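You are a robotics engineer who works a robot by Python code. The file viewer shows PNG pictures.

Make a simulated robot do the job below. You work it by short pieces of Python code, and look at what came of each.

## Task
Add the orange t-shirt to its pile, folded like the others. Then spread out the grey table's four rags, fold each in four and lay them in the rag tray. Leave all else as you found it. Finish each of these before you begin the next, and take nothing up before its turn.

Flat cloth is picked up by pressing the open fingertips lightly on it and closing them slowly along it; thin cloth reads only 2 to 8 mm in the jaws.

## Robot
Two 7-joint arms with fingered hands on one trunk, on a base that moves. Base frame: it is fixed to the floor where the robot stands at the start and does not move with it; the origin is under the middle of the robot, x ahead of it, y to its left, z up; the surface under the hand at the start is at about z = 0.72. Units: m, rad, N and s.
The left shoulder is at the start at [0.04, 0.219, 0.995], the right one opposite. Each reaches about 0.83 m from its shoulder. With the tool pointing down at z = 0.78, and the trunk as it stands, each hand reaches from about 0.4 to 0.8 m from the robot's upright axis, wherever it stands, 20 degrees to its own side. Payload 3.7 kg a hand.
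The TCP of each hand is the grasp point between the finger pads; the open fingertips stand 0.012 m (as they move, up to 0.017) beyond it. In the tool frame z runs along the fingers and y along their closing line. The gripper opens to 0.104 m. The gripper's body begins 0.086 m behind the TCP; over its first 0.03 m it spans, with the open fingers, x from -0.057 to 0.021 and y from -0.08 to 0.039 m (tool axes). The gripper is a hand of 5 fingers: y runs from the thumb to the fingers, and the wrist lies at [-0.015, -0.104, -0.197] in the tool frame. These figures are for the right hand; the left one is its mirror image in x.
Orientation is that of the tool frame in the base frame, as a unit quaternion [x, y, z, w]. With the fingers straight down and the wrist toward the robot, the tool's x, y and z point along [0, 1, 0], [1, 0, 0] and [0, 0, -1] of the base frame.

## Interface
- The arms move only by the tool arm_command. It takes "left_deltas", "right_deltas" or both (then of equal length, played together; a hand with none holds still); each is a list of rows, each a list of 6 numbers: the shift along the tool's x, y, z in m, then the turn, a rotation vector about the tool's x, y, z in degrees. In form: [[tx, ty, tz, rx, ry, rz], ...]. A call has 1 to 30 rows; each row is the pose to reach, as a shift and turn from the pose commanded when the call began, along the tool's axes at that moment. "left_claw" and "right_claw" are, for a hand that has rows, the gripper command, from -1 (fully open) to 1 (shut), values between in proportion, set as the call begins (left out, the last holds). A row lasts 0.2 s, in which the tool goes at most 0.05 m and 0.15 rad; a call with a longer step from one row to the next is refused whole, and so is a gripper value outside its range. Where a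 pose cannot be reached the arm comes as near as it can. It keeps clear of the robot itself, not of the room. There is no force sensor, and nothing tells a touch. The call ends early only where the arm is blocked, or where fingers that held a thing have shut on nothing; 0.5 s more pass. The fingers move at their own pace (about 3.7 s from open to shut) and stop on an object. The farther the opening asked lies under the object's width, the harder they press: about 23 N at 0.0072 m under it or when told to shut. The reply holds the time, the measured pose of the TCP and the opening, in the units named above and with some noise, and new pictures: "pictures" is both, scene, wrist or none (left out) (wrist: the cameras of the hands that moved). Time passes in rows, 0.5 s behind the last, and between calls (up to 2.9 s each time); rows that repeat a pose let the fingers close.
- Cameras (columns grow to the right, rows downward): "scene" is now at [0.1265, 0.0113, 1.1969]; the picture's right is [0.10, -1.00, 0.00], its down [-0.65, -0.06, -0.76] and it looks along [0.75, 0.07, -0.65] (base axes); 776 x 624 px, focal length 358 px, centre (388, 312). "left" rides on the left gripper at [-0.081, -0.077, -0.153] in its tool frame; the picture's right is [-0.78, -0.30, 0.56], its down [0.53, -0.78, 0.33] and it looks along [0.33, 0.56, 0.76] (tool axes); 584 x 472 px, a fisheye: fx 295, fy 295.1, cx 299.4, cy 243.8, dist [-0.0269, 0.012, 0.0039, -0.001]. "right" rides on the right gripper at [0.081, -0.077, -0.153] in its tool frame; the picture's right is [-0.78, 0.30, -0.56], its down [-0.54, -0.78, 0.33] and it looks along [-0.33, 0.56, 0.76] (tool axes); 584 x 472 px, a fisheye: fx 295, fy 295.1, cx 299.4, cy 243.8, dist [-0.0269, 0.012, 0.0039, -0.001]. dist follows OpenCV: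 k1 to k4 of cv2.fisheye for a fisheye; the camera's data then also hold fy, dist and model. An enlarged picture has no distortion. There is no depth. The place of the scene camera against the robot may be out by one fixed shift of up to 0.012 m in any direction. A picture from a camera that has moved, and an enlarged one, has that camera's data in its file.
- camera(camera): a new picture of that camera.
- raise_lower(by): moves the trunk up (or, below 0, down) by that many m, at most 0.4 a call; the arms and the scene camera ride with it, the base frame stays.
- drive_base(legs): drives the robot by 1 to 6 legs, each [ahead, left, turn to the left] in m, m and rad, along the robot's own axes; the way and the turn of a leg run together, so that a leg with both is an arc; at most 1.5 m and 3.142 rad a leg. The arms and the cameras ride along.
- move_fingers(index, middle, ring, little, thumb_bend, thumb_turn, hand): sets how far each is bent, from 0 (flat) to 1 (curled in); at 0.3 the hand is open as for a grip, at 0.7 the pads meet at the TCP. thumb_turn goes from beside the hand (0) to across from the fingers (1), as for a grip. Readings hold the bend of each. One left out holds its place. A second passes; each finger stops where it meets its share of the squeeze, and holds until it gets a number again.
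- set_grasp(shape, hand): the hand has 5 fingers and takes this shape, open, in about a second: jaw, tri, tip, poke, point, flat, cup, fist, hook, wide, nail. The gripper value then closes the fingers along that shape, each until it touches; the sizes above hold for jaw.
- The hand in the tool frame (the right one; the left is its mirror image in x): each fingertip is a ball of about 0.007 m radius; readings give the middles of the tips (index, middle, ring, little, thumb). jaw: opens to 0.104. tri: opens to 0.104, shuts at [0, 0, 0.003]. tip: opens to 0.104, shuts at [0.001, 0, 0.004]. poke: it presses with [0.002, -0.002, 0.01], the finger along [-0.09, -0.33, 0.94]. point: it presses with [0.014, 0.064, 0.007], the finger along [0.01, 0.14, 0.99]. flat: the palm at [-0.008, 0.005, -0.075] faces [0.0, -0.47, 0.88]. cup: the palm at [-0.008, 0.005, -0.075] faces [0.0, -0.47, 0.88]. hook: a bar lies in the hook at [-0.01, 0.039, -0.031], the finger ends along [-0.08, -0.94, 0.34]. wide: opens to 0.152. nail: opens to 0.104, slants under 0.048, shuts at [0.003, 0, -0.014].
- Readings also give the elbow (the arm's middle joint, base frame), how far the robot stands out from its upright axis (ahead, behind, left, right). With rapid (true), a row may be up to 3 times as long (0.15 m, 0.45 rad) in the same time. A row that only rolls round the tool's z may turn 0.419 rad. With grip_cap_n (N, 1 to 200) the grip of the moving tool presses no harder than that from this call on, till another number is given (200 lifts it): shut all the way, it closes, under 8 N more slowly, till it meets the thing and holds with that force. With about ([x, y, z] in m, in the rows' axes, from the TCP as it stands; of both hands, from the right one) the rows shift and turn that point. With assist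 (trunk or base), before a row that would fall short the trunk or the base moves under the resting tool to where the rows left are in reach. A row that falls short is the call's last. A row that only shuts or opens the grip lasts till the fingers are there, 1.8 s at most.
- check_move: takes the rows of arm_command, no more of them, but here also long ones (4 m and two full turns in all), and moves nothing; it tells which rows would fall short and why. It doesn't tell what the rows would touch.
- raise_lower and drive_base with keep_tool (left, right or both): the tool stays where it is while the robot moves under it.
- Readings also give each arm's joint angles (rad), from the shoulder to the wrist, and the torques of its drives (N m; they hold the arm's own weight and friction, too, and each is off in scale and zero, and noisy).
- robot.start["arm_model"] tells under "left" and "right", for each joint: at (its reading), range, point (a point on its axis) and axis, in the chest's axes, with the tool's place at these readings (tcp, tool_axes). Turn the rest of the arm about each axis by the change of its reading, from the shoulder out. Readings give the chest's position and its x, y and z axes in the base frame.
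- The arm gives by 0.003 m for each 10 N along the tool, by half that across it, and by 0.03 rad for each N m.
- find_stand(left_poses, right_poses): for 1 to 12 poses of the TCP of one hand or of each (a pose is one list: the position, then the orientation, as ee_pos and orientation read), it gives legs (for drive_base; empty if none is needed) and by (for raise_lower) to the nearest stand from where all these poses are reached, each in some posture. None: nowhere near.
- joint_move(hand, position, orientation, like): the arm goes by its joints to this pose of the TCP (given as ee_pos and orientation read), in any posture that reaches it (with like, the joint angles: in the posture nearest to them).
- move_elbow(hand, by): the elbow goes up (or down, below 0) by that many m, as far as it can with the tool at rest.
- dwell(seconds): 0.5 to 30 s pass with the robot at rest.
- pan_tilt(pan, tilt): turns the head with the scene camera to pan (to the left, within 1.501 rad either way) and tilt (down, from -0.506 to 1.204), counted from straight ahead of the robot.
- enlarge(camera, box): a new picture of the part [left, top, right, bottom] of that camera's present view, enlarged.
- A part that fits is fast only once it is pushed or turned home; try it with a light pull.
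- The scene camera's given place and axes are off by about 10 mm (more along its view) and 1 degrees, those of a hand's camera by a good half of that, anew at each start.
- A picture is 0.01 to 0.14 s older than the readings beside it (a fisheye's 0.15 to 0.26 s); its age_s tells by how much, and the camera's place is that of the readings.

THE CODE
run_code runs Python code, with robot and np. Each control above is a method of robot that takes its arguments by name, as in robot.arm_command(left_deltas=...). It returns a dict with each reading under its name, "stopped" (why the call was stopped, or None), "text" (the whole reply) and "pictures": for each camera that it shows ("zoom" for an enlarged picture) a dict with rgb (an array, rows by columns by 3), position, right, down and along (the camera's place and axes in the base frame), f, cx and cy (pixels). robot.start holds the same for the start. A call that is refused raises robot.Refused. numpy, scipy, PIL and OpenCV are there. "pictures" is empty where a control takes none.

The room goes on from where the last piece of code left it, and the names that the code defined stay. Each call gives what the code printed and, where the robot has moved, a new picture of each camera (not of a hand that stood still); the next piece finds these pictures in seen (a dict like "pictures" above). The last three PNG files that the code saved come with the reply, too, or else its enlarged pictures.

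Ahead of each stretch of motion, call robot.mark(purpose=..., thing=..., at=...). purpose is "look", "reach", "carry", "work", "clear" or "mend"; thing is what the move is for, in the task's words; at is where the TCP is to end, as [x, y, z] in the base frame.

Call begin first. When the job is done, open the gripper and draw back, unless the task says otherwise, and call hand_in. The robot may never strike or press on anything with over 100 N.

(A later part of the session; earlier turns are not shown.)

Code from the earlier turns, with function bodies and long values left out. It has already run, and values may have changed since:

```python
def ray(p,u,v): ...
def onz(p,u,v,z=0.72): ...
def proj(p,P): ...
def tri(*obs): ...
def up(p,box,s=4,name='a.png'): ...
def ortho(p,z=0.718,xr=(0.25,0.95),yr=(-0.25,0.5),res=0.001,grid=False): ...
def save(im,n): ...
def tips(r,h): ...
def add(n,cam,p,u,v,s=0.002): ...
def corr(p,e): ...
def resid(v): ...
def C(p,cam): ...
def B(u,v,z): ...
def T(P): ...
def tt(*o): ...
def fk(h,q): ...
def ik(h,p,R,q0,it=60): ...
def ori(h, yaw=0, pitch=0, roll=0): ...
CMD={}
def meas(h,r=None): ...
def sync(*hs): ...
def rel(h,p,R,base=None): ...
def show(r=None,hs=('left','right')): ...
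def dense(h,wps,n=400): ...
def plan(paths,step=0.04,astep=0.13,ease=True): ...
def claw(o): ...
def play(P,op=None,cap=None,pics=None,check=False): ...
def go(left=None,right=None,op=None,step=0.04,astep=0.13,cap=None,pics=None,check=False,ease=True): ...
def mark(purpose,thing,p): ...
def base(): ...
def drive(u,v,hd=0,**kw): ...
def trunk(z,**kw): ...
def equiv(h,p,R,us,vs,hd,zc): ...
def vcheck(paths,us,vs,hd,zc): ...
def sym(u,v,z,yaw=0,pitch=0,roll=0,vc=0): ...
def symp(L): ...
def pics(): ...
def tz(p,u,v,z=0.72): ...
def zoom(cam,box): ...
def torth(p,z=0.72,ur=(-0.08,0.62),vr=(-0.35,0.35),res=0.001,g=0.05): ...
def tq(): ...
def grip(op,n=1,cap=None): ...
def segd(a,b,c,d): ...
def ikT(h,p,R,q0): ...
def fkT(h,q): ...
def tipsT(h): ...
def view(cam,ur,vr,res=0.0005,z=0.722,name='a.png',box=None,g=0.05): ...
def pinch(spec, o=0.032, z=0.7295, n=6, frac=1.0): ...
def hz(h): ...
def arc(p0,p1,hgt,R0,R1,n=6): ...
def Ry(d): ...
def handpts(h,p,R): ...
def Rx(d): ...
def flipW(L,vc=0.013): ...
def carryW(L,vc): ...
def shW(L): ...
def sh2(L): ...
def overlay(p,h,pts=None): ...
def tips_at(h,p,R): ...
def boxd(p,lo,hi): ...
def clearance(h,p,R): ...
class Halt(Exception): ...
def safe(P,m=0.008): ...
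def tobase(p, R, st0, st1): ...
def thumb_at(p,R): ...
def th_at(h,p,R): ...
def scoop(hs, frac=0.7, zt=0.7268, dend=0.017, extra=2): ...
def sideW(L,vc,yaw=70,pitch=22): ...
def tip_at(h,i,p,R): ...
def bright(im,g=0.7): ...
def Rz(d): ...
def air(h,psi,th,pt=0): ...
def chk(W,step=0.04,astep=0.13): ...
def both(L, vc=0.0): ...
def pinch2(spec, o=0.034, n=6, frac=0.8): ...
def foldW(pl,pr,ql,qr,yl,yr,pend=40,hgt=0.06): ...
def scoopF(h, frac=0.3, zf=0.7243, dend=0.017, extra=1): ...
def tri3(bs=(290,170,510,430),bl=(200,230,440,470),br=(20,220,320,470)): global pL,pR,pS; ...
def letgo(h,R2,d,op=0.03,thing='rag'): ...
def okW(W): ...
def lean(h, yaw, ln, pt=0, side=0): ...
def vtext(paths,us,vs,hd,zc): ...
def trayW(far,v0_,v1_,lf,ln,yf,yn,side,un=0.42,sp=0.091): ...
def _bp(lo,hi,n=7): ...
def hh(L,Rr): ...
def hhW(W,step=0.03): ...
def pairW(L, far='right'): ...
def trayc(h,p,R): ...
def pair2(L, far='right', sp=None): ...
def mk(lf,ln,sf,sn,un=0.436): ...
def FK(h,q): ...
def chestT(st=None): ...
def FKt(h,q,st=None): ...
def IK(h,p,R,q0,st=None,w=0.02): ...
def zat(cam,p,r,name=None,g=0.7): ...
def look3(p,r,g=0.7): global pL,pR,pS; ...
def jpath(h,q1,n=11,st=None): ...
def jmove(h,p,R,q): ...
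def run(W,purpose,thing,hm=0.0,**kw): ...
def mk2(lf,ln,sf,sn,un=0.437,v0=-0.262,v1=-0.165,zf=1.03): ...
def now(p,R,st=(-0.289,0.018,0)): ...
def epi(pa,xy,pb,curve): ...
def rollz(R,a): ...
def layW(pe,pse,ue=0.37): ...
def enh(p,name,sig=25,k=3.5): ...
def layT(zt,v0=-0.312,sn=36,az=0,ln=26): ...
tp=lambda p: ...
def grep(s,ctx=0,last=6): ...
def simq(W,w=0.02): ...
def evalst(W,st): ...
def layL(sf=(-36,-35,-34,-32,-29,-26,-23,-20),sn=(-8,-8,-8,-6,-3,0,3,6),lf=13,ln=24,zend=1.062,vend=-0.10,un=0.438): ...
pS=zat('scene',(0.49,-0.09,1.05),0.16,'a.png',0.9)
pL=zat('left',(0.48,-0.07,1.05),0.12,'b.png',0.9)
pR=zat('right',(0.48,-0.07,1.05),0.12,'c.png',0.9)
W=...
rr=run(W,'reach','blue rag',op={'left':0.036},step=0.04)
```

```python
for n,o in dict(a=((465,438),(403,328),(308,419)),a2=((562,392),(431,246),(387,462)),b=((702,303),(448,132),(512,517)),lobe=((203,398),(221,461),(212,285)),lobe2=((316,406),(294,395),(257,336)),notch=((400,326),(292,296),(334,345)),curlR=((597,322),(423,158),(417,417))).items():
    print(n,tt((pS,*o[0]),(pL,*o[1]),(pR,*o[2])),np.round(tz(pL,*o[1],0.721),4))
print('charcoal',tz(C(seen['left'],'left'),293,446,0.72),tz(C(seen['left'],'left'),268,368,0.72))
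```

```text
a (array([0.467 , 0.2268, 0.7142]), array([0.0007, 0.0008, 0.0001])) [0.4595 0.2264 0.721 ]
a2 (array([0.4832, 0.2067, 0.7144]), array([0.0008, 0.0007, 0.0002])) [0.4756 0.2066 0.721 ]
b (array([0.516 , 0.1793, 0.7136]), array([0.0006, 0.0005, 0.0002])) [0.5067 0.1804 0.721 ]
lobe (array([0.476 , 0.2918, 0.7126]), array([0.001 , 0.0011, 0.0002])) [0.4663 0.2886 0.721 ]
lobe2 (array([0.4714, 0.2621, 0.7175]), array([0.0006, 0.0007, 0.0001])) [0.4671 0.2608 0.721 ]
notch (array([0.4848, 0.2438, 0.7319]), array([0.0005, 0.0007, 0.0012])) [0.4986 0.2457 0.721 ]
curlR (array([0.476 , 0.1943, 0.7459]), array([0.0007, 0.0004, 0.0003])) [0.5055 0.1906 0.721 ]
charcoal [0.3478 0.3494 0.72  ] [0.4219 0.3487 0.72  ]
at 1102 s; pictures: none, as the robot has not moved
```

```python
Rg=ori('left',-2,1.5)
W={'left':[((0.458,0.264,0.772),ori('left',3,8)),((0.479,0.261,0.755),ori('left',-1,3)),((0.481,0.261,0.7305),Rg)]}
chk(W);print(clearance('left',*W['left'][-1]))
rr=run(W,'reach','blue rag',step=0.018,op={'left':0.04})
print(np.round((meas('left')[0]-CMD['left'][0])*1000,1),rr['left_joint angles'])
look3((0.485,0.255,0.735),0.06,0.6)
```

```text
CLEARANCE left shelf -0.0 row 1
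3 False every row is in reach | left 
{'shelf': np.float64(0.019120436457124843), 'tray': np.float64(0.165016204100065), 'table': np.float64(0.10874881048144407), 'wall': np.float64(0.10055496783106099)}
CLEARANCE left shelf -0.001 row 3
Traceback (most recent call last):
  File "code507", line 4, in <module>
    rr=run(W,'reach','blue rag',step=0.018,op={'left':0.04})
  File "code303", line 6, in run
    return _run0(W,purpose,thing,**kw)
  File "code92", line 27, in run
    if not safe(P,m): raise Halt('clearance')
                      ^^^^^^^^^^^^^^^^^^^^^^^
Halt: clearance
at 1102 s; pictures: scene
```

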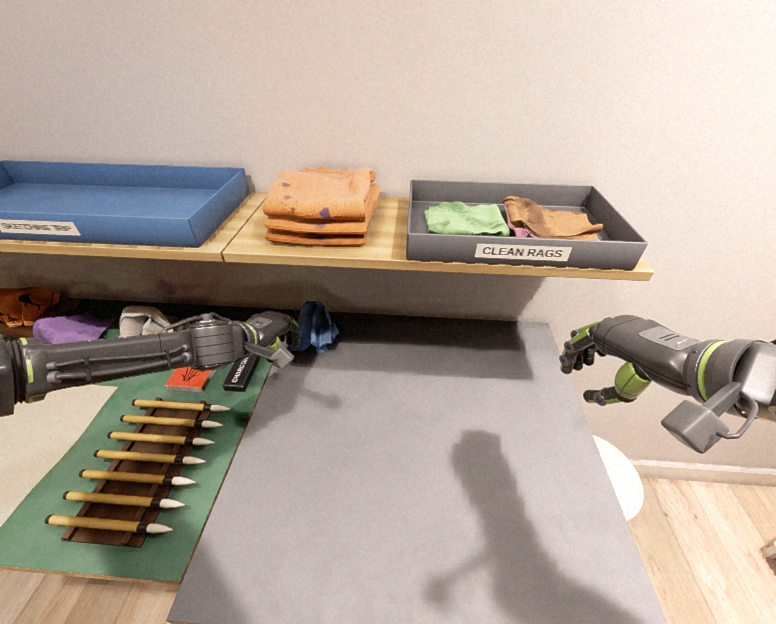

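```python
Rg=ori('left',-2,2)
W={'left':[((0.46,0.264,0.771),ori('left',3,15)),((0.478,0.261,0.757),ori('left',-1,12)),((0.481,0.261,0.743),ori('left',-2,6)),((0.481,0.261,0.7305),Rg)]}
P=plan(W,0.018,0.13);print([round(float(clearance('left',*x)['shelf']),3) for x in P['left']])
rr=run(W,'reach','blue rag',step=0.018,op={'left':0.04})
print(np.round((meas('left')[0]-CMD['left'][0])*1000,1),rr['left_joint angles'])
look3((0.485,0.255,0.735),0.06,0.6)
```

```text
[0.061, 0.049, 0.038, 0.029, 0.019, 0.02]
[ 0.5 -0.8 -0.4] [1.431, 0.517, -1.991, 1.037, 1.079, -0.578, 1.0]
at 1104 s; pictures: scene, left, a.png, b.png, c.png
```

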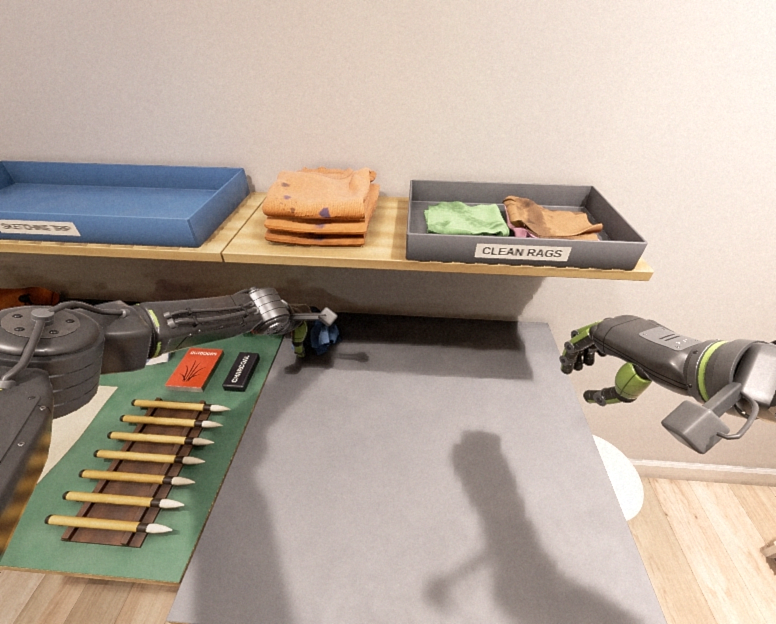

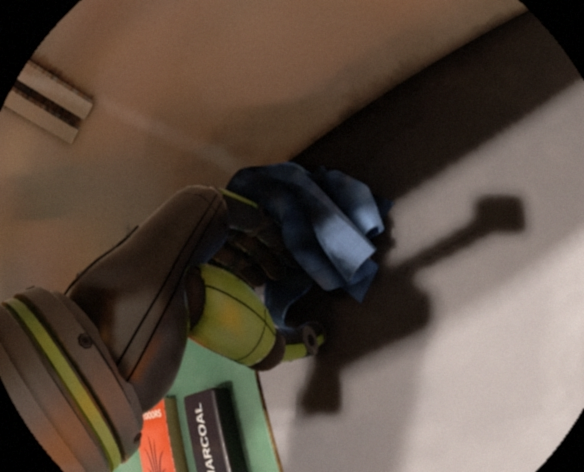

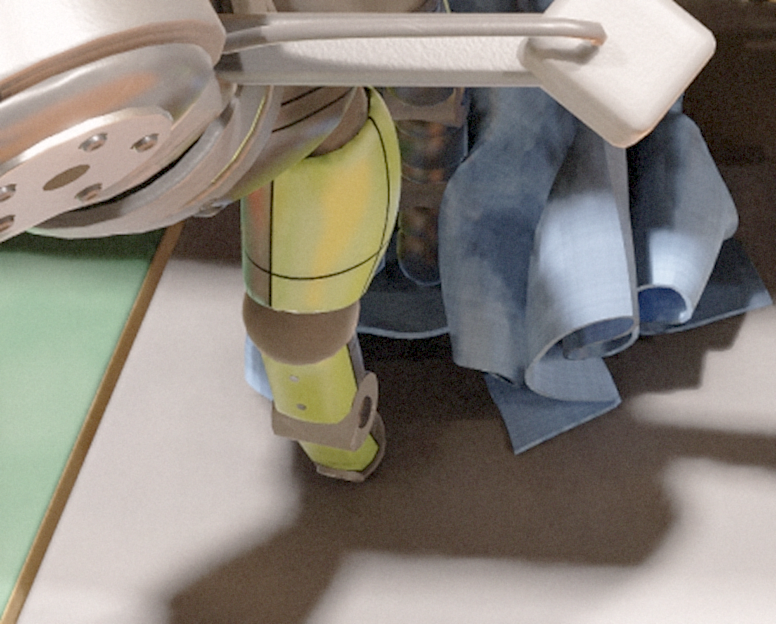

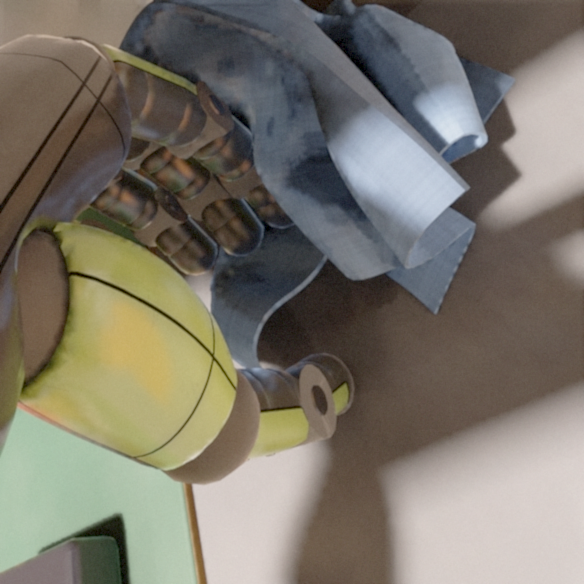

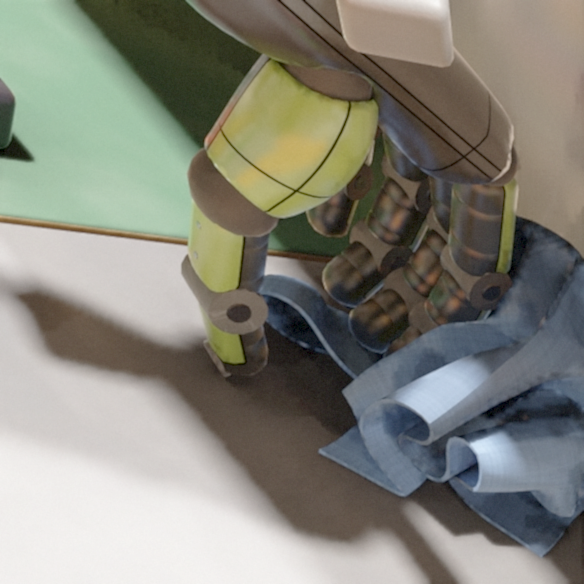

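```python
p,R=CMD['left']
P={'left':[(p+[du,0,dz],R) for du,dz in [(0.001,-0.0018),(0.003,-0.002),(0.005,-0.002),(0.008,-0.002),(0.011,-0.002),(0.013,-0.002),(0.014,-0.002),(0.014,-0.002)]]}
print(safe(P))
mark('reach','blue rag',P['left'][-1][0]);rr=play(P,{'left':0},cap=15)
print(np.array(rr['left_fingertips']),np.round((meas('left')[0]-CMD['left'][0])*1000,1))
look3((0.49,0.255,0.735),0.06,0.6)
```

```text
True
[[-0.0071  0.0053  0.0058]
 [ 0.0111  0.0048  0.0053]
 [ 0.0269  0.0003  0.0005]
 [ 0.0432  0.0019 -0.0116]
 [ 0.0001 -0.0086  0.0043]] [ 1.8 -0.7  2.6]
at 1107 s; pictures: scene, left, a.png, b.png, c.png
```

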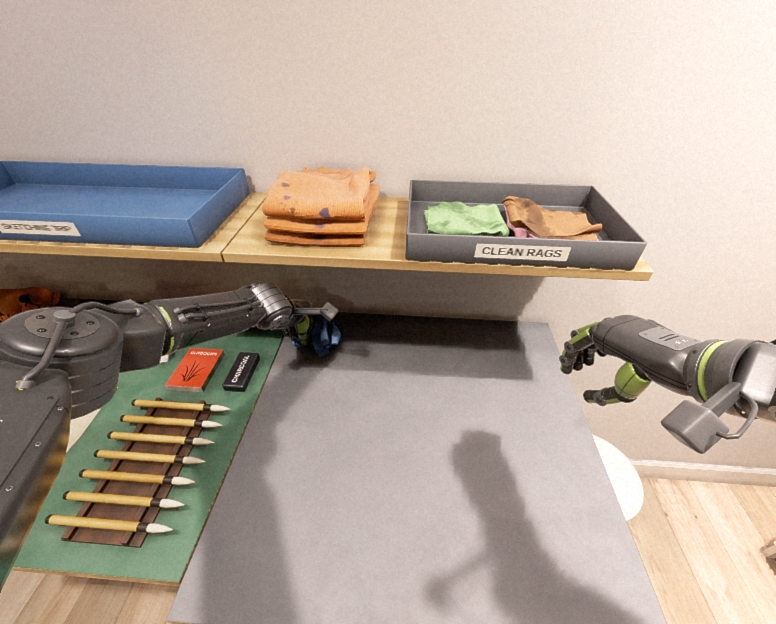

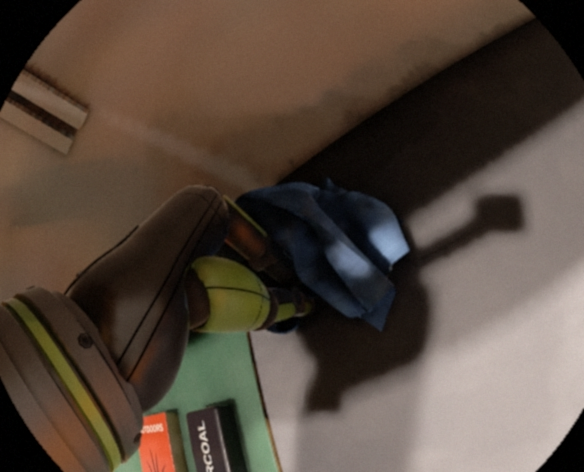

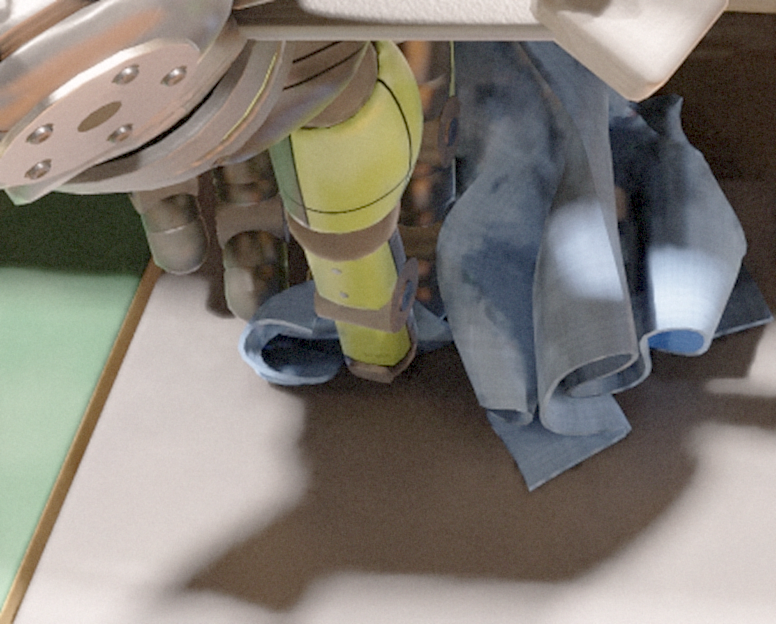

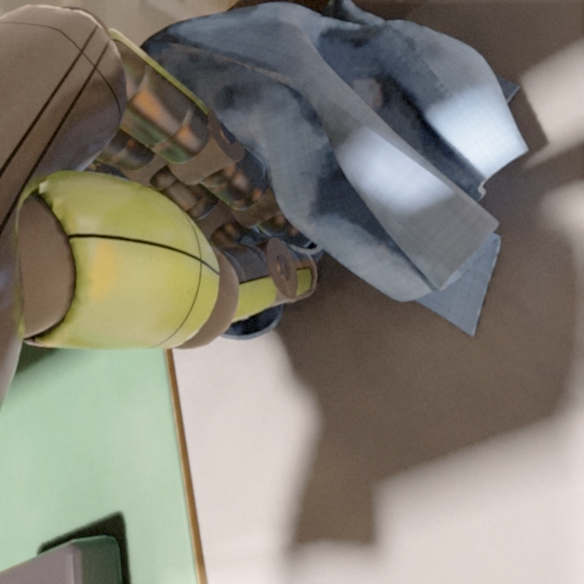

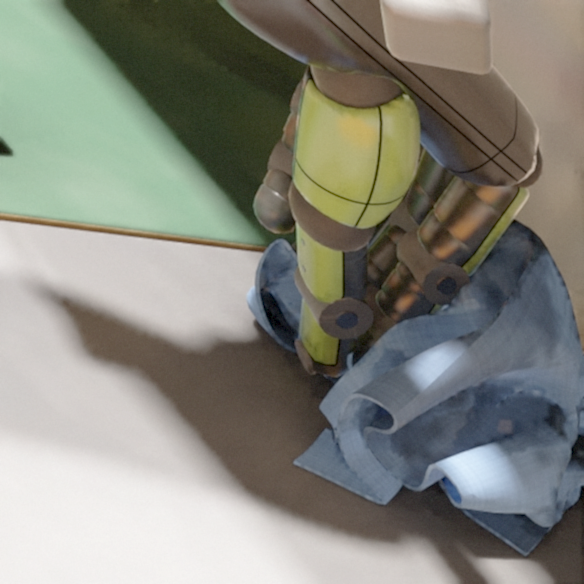

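```python
W={'left':[((0.485,0.257,0.741),ori('left',0,6)),((0.445,0.225,0.768),ori('left',6,12)),((0.36,0.16,0.815),ori('left',12,13))]}
rr=run(W,'carry','blue rag',step=0.025)
print(np.array(rr['left_fingertips'])[[0,1,4],1],rr['left_joint angles'])
look3((0.39,0.17,0.77),0.11,0.6)
```

```text
[ 0.0013  0.0018 -0.0039] [1.508, 0.77, -1.902, 1.888, 0.461, -0.883, 1.442]
at 1109 s; pictures: scene, left, a.png, b.png, c.png
```

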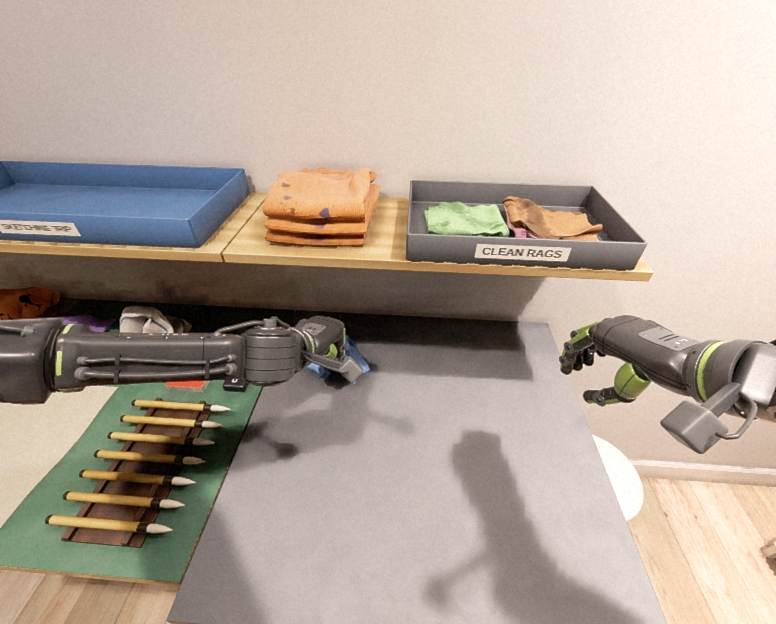

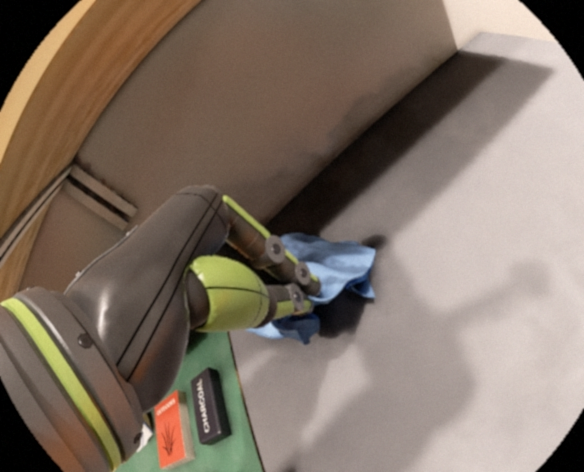

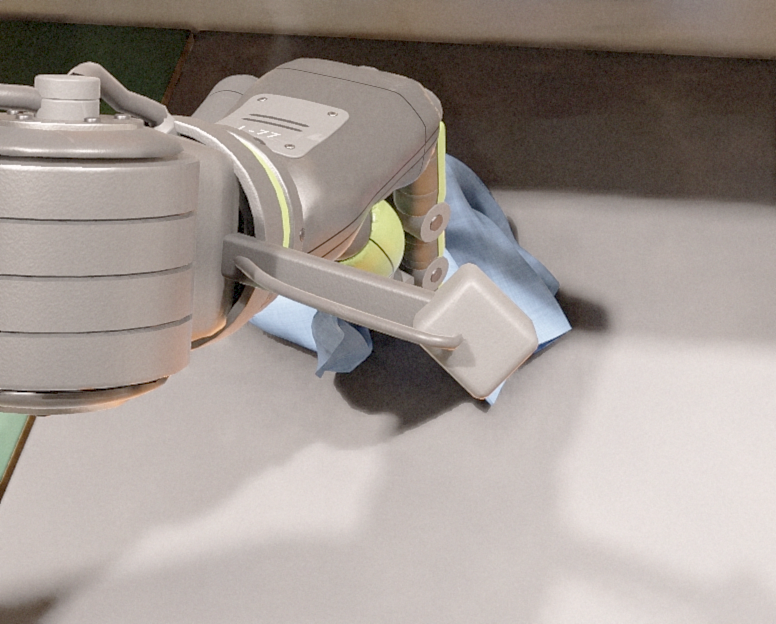

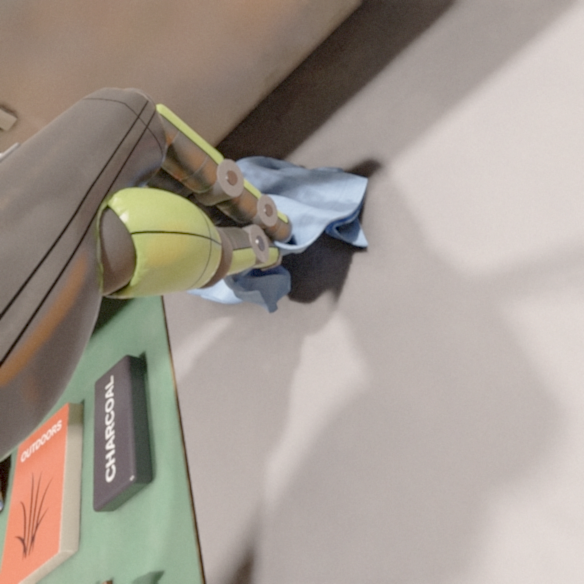

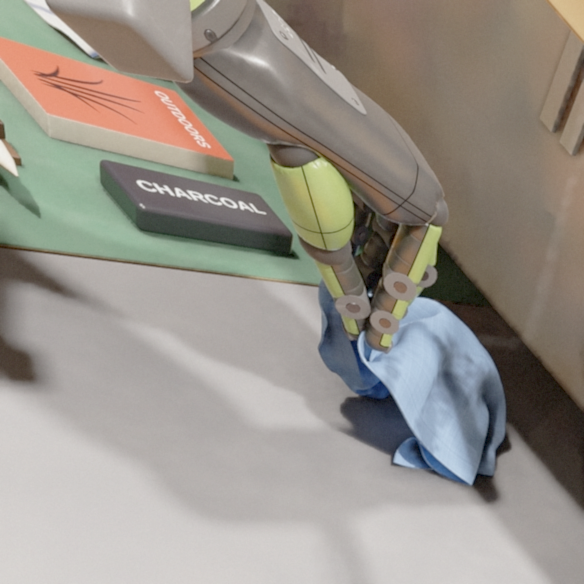

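```python
print(np.array(rr['left_fingertips']))
pR=zat('right',(0.36,0.16,0.81),0.035,'c.png',0.7);pL=zoom('left',[265,260,345,340]);save(bright(pL['rgb'],0.6),'b.png')
```

```text
[[-0.0098  0.0013  0.0037]
 [ 0.0114  0.0018  0.005 ]
 [ 0.0269  0.0003  0.0005]
 [ 0.0432  0.0019 -0.0116]
 [ 0.0011 -0.0039  0.0043]]
at 1109 s; pictures: c.png, b.png
```

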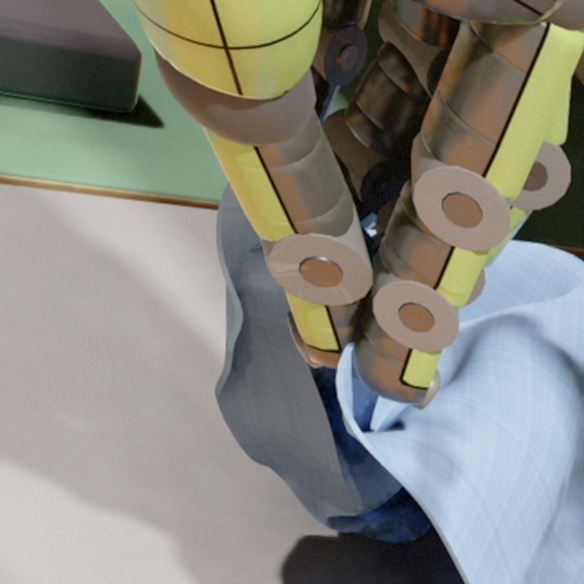

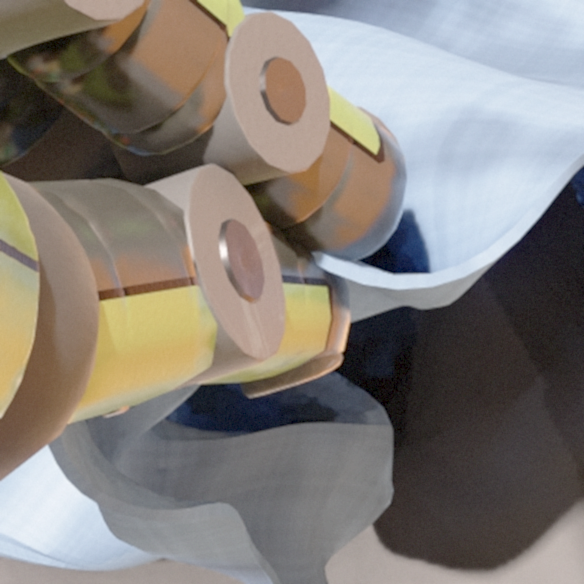

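```python
tl=now((0.205,0.04,1.07),air('left',-5,14,14));tr=now((0.165,-0.165,0.92),air('right',18,58,0));print(tl[0],tr[0])
W={'left':[((0.315,0.115,0.885),air('left',-12,5,13)),((0.298,0.065,0.99),air('left',-9,10,14)),tl],
   'right':[((0.24,-0.19,0.945),air('right',-10,22,10)),((0.252,-0.178,0.93),air('right',6,42,4)),tr]}
print(hhW(W).min());chk(W)
P=plan(W,0.02,0.1);n=len(P['left']);print(n)
mark('work','blue rag',P['left'][-1][0])
if safe(P):
    rr=play(P,{'right':0.032})
    print(np.array(rr['left_fingertips'])[[0,1,4]],rr['left_joint angles'],rr['right_joint angles'])
    look3((0.3,0.04,0.94),0.16,0.7)
```

```text
[0.3052 0.0429 1.07  ] [ 0.2658 -0.1622  0.92  ]
0.167
10 True every row is in reach | left 
15
[[-0.0098  0.0013  0.0037]
 [ 0.0099  0.0028  0.0053]
 [ 0.0011 -0.0039  0.0043]] [1.932, 0.585, -1.557, 2.026, 1.075, -1.295, 1.583] [1.189, 1.398, -1.529, 2.274, 0.356, -0.421, 2.278]
at 1114 s; pictures: scene, right, left, a.png, b.png, c.png
```

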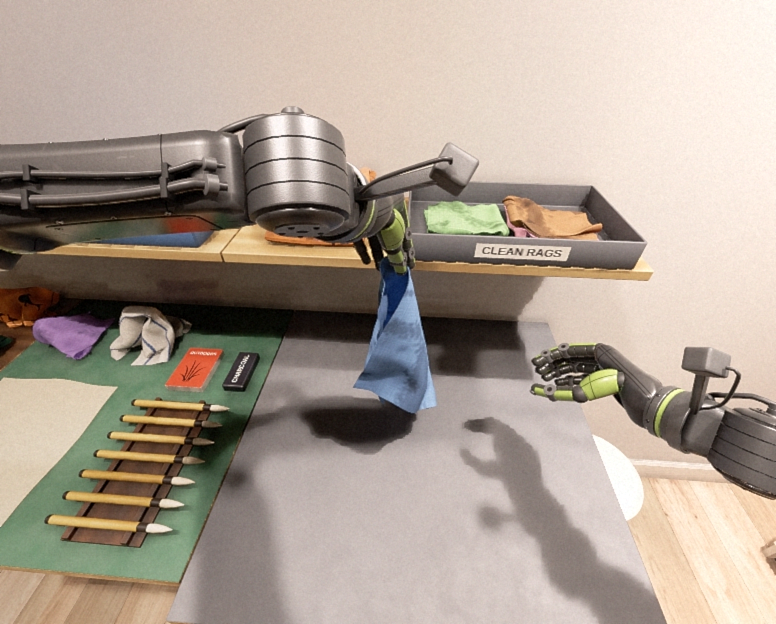

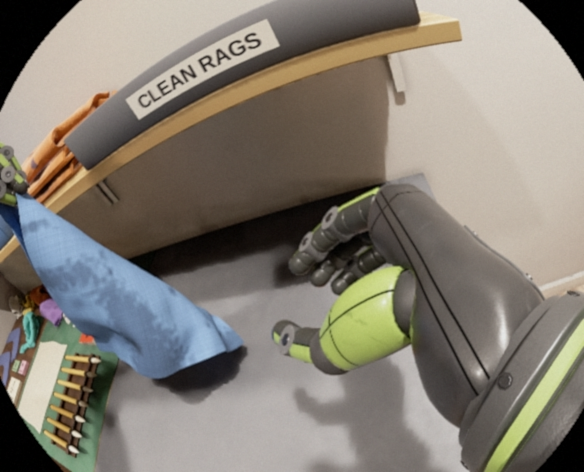

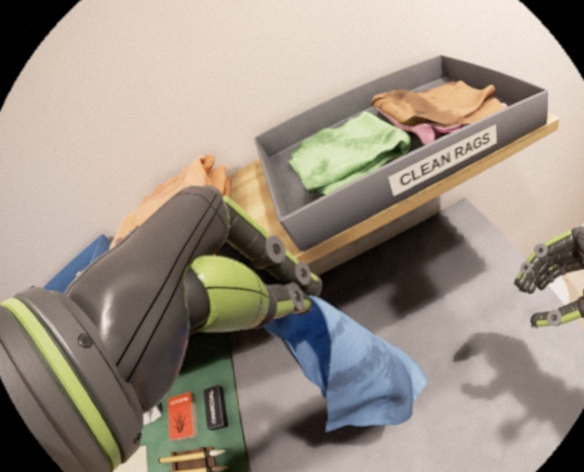

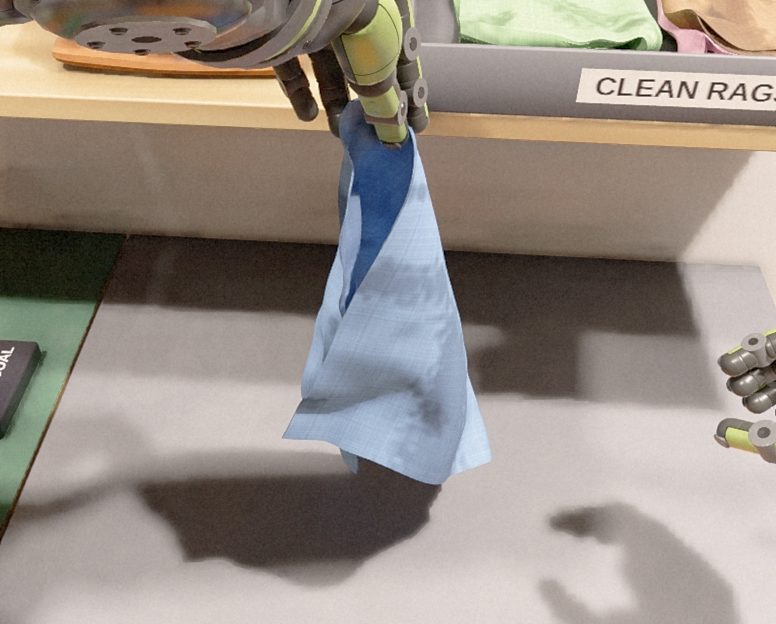

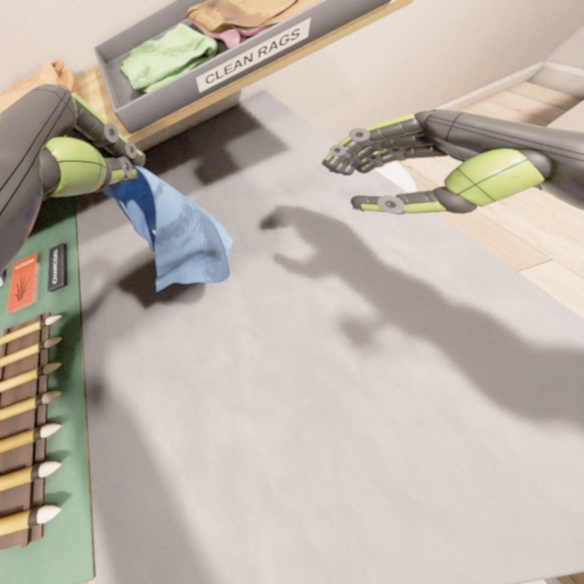

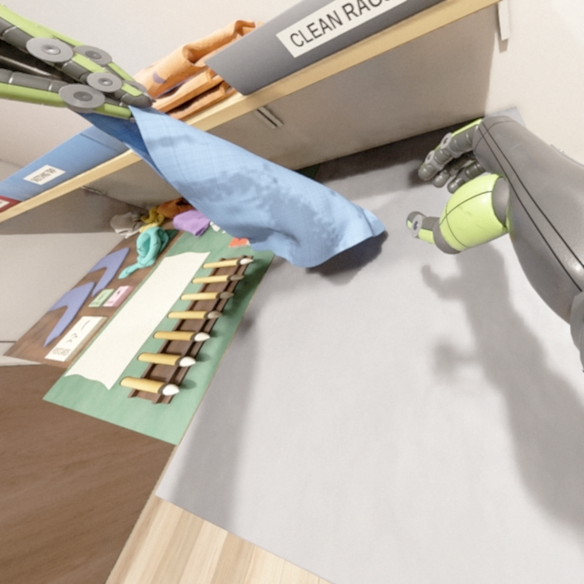

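```python
mark('carry','blue rag',(0.205,0.04,1.07))
rr=drive(-0.289,0.018,0)
print(np.array(rr['left_fingertips'])[[0,1,4],1],CMD['left'][0],CMD['right'][0])
look3((0.205,0.03,0.87),0.11,0.7)
```

```text
base [-0.291  0.022 -0.059] None
[ 0.0013  0.0028 -0.0039] [0.2056 0.0405 1.0686] [ 0.1657 -0.165   0.9189]
at 1117 s; pictures: scene, right, left, a.png, b.png, c.png
```

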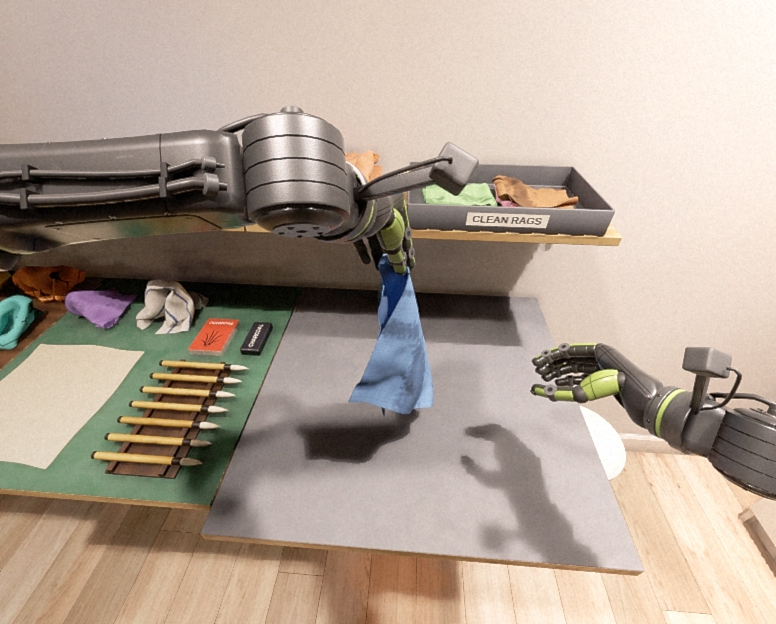

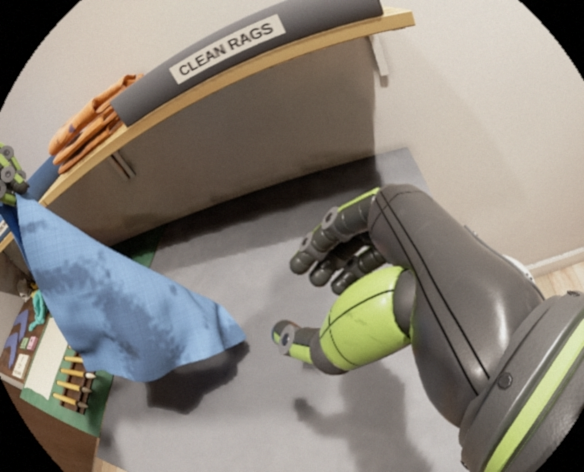

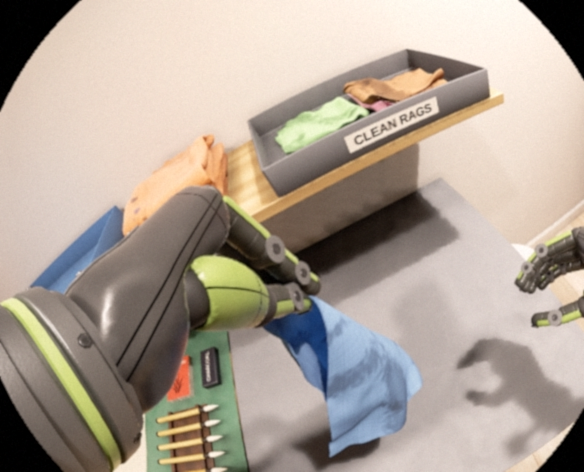

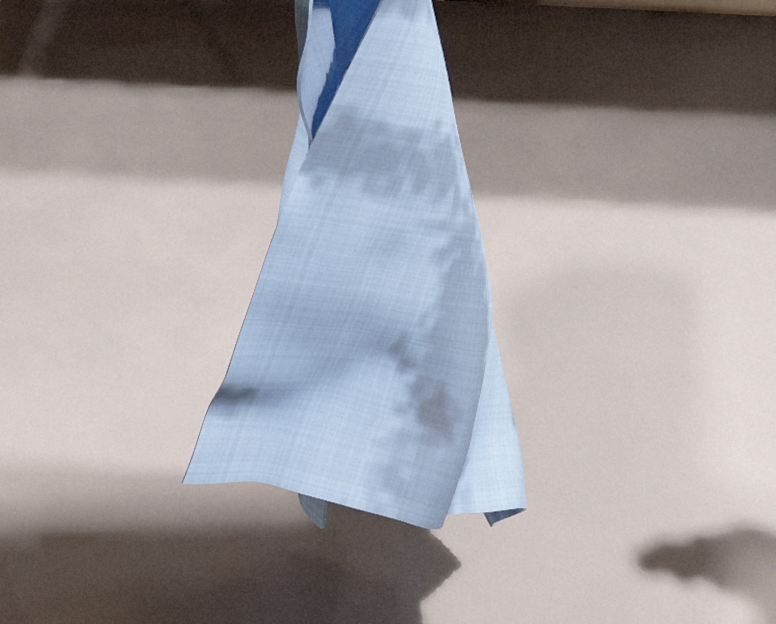

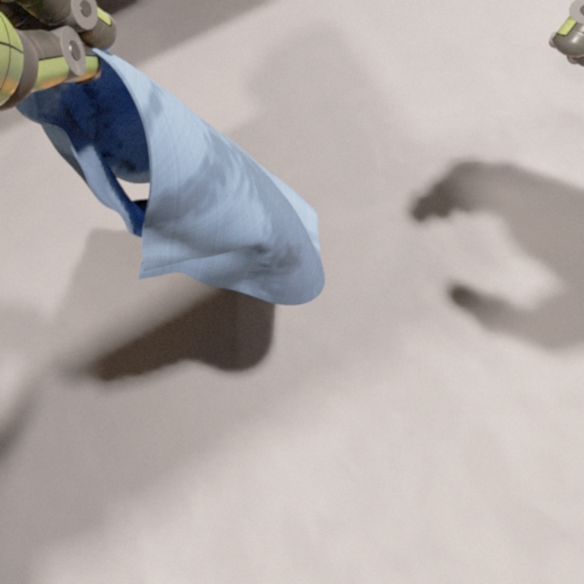

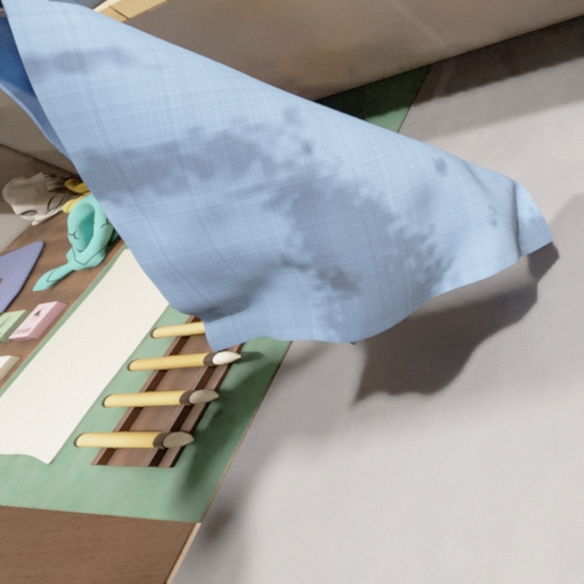

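```python
look3((0.18,0.04,0.92),0.13,0.7)
```

```text
at 1120 s; pictures: a.png, b.png, c.png
```

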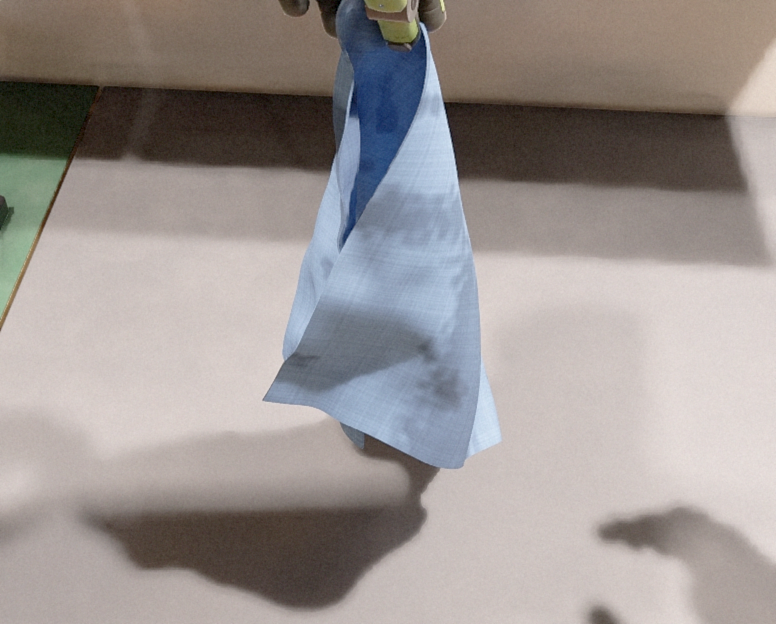

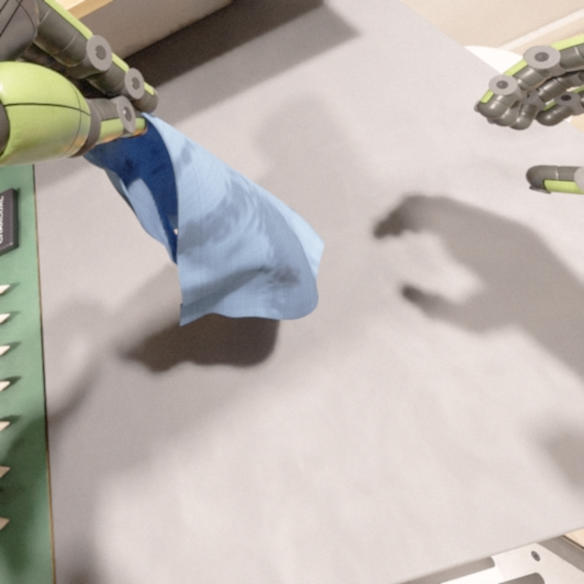

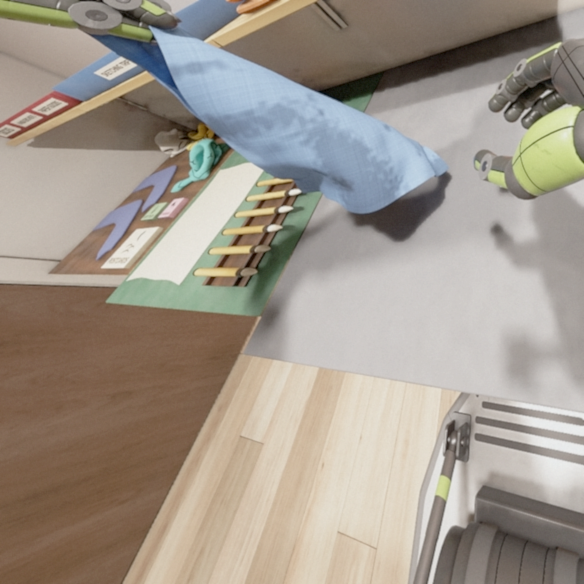

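```python
look3((0.18,0.05,0.91),0.10,0.7)
```

```text
at 1121 s; pictures: a.png, b.png, c.png
```

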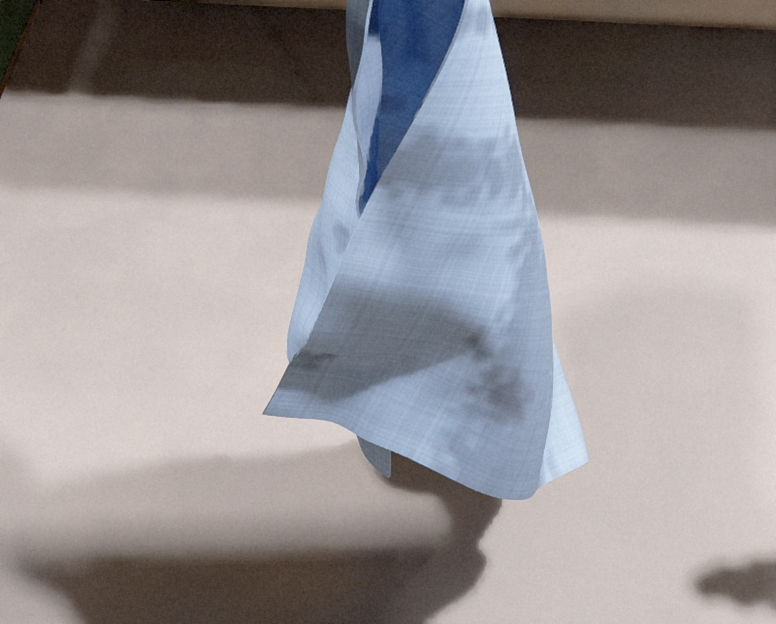

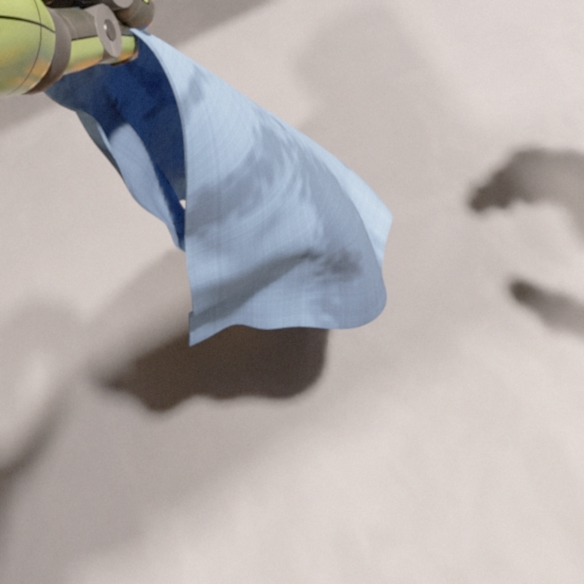

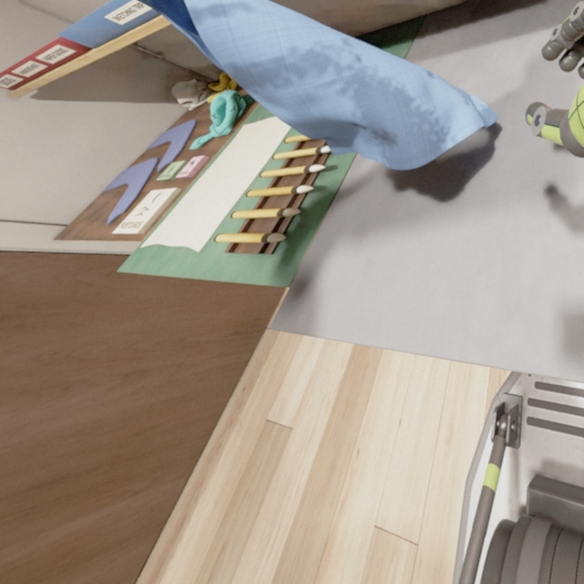

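```python
c0,e=tt((pS,263,413),(pL,190,346));print('corner',c0,e,tt((pS,263,413),(pL,190,346),(pR,333,153)))
cL1=[(190,346),(189,313),(193,310),(186,255),(186,160),(178,100),(160,60),(135,30)]
for xy in [(292,360),(330,282),(400,140),(460,20)]: print('up hem',xy,epi(pS,xy,pL,cL1))
cL2=[(190,346),(237,325),(265,329),(300,327),(345,328),(375,318),(386,295)]
for xy in [(300,417),(335,423),(400,452),(480,492),(530,498)]: print('low hem',xy,epi(pS,xy,pL,cL2))
print('far right',tt((pS,588,459),(pL,393,220),(pR,497,122)))
```

```text
corner [0.1495 0.0948 0.8868] [0.001 0.001] (array([0.153 , 0.0954, 0.8833]), array([0.0015, 0.003 , 0.0036]))
up hem (292, 360) (array([0.2066, 0.0917, 0.8468]), np.float64(0.0001), array([186., 241.]))
up hem (330, 282) (array([0.1971, 0.0741, 0.9056]), np.float64(0.0001), array([186., 221.]))
up hem (400, 140) (array([0.188 , 0.0481, 0.9876]), np.float64(0.0001), array([186., 167.]))
up hem (460, 20) (array([0.1568, 0.0311, 1.0633]), np.float64(0.0012), array([186., 160.]))
low hem (300, 417) (array([0.1511, 0.0804, 0.8829]), np.float64(0.0004), array([220., 332.]))
low hem (335, 423) (array([0.1502, 0.068 , 0.8821]), np.float64(0.0001), array([243., 326.]))
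low hem (400, 452) (array([0.1425, 0.0437, 0.8777]), np.float64(0.0001), array([298., 327.]))
low hem (480, 492) (array([0.1371, 0.0146, 0.8645]), np.float64(0.0003), array([362., 322.]))
low hem (530, 498) (array([ 0.1454, -0.0032,  0.8508]), np.float64(0.0015), array([386., 295.]))
far right (array([ 0.2009, -0.0339,  0.7912]), array([0.0055, 0.0133, 0.0091]))
at 1121 s; pictures: none, as the robot has not moved
```

```python
ax=np.array([0.2056,0.0405,1.0686])
def rotplan(psi,pos,psr,thr=78,pt=8):
    Z=Rz(psi+5);c=np.array(pos)+Z@(c0-ax)
    Rg=air('right',psr,thr,0)
    W={'left':[((np.array(pos)+ax)/2+[0,0,0.005],air('left',(psi-5)/2,14,(14+pt)/2)),(pos,air('left',psi,14,pt))],
       'right':[((CMD['right'][0]+c-0.09*Rg[:,2])/2+[0,-0.015,0],air('right',(18+psr)/2,(58+thr)/2,0)),(c-0.085*Rg[:,2],Rg)]}
    return W,c,Rg
for psi,pos,psr in ((-125,(0.14,0.0,1.08),-50),(-140,(0.13,0.0,1.08),-38),(-150,(0.12,0.02,1.08),-30),(-115,(0.14,-0.02,1.08),-55)):
    W,c,Rg=rotplan(psi,pos,psr);print(psi,psr,np.round(c,3),hhW(W).min());chk(W)
    o=simq(W);print({h:np.round(o[h][-1],2).tolist() for h in o})
    print(IK('right',c+0.02*Rg[:,2],Rg,o['right'][-1][:7]))
```

```text
-125 -50 [0.215 0.021 0.898] 0.133
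CLEARANCE right shelf 0.004 row 16
17 False right hand would fall short: row 16, 17 (row 16: the arm is stretched; short by 0.007 m and 0.035 rad; the last pose is in reach with the trunk moved by -0.15 m; with assist the robot looks for a place from which the rows are in reach) | left 
{'left': [1.67, 0.14, -1.18, 0.98, 2.28, -1.85, -0.95, 1.14, 0.0], 'right': [1.36, 0.11, -2.38, 0.13, 0.58, 1.65, 2.67, 1.02, 0.08]}
(array([ 1.5468,  0.2604, -2.37  ,  0.9162,  0.5642,  1.2556,  2.4094]), np.float64(0.0008918818815388297))
-140 -38 [0.208 0.001 0.898] 0.136
19 True every row is in reach | left 
{'left': [1.72, 0.04, -1.26, 0.85, 2.35, -2.01, -1.18, 1.16, 0.0], 'right': [1.56, 0.42, -2.37, 0.81, 0.58, 1.31, 2.48, 1.09, 0.0]}
(array([ 1.6029,  0.46  , -2.327 ,  1.2511,  0.6278,  0.9586,  2.2888]), np.float64(0.0004929839627391691))
-150 -30 [0.197 0.008 0.898] 0.138
20 True every row is in reach | left 
{'left': [1.88, 0.06, -1.64, 0.88, 2.65, -2.01, -1.44, 1.2, 0.0], 'right': [1.64, 0.61, -2.33, 1.19, 0.59, 1.02, 2.37, 1.11, 0.0]}
(array([ 1.5773,  0.5758, -2.2233,  1.4608,  0.6734,  0.7098,  2.1879]), np.float64(0.0004098862287116937))
-115 -55 [0.21  0.014 0.898] 0.13
CLEARANCE right shelf 0.0 row 13
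15 False right hand would fall short: row 14, 15 (row 14: the arm is stretched; short by 0.016 m and 0.087 rad; no clear posture reaches the last pose from here; it does with the base 0.1 m ahead and 0.0 to the left; it does with the tool turned by [0.087, -0.07, -0.506] rad about the base axes; with assist the robot looks for a place from which the rows are in reach) | left 
{'left': [1.66, 0.18, -1.18, 1.08, 2.25, -1.69, -0.79, 1.14, 0.0], 'right': [1.37, 0.11, -2.39, 0.13, 0.56, 1.67, 2.66, 1.03, 0.14]}
(array([ 1.5242,  0.2228, -2.3837,  0.8155,  0.5296,  1.3806,  2.433 ]), np.float64(0.0007897094808361748))
at 1121 s; pictures: scene
```

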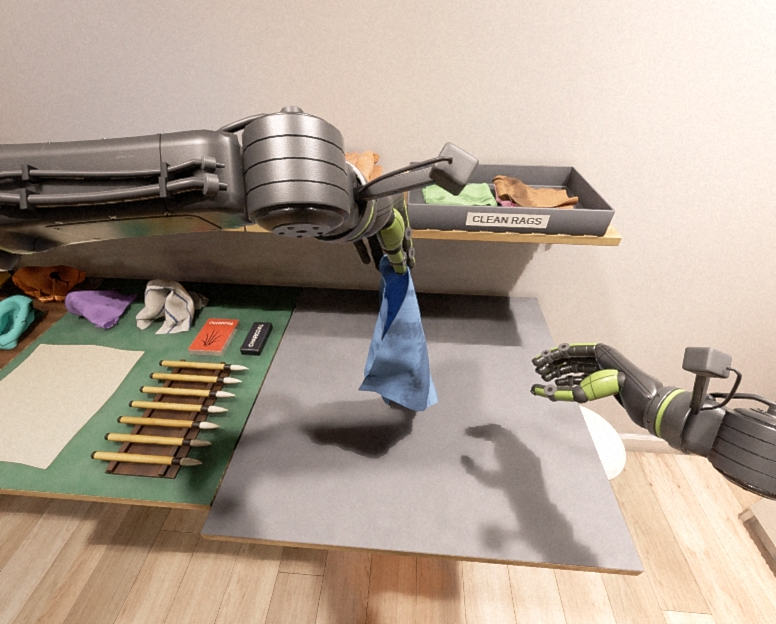

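```python
pos=np.array([0.122,0.012,1.08]);psi=-142;psr=-35
Z=Rz(psi+5);c=pos+Z@(c0-ax);Rg=air('right',psr,76,0)
W={'left':[((pos+ax)/2+[0,0,0.005],air('left',(psi-5)/2,12,7)),(pos,air('left',psi,11,2))],
   'right':[((CMD['right'][0]+c-0.09*Rg[:,2])/2+[0,-0.015,0],air('right',(18+psr)/2,67,0)),(c-0.09*Rg[:,2],Rg)]}
o=simq(W);print({h:np.round(o[h][-1],2).tolist() for h in o},c)
rr=run(W,'reach','blue rag',astep=0.115,hm=0.03)
print(np.array(rr['left_fingertips'])[[0,1,4],1],rr['left_joint angles'],rr['right_joint angles'])
```

```text
{'left': [1.71, 0.09, -1.2, 1.01, 2.25, -2.0, -1.16, 1.16, 0.0], 'right': [1.64, 0.49, -2.4, 1.01, 0.59, 1.16, 2.42, 1.11, 0.0]} [0.2001 0.0106 0.8982]
[-0.0025  0.007  -0.0022] [1.756, 0.106, -1.293, 1.028, 2.332, -1.957, -1.182] [1.578, 0.565, -2.197, 1.04, 0.398, 1.105, 2.496]
at 1126 s; pictures: scene, right, left
```

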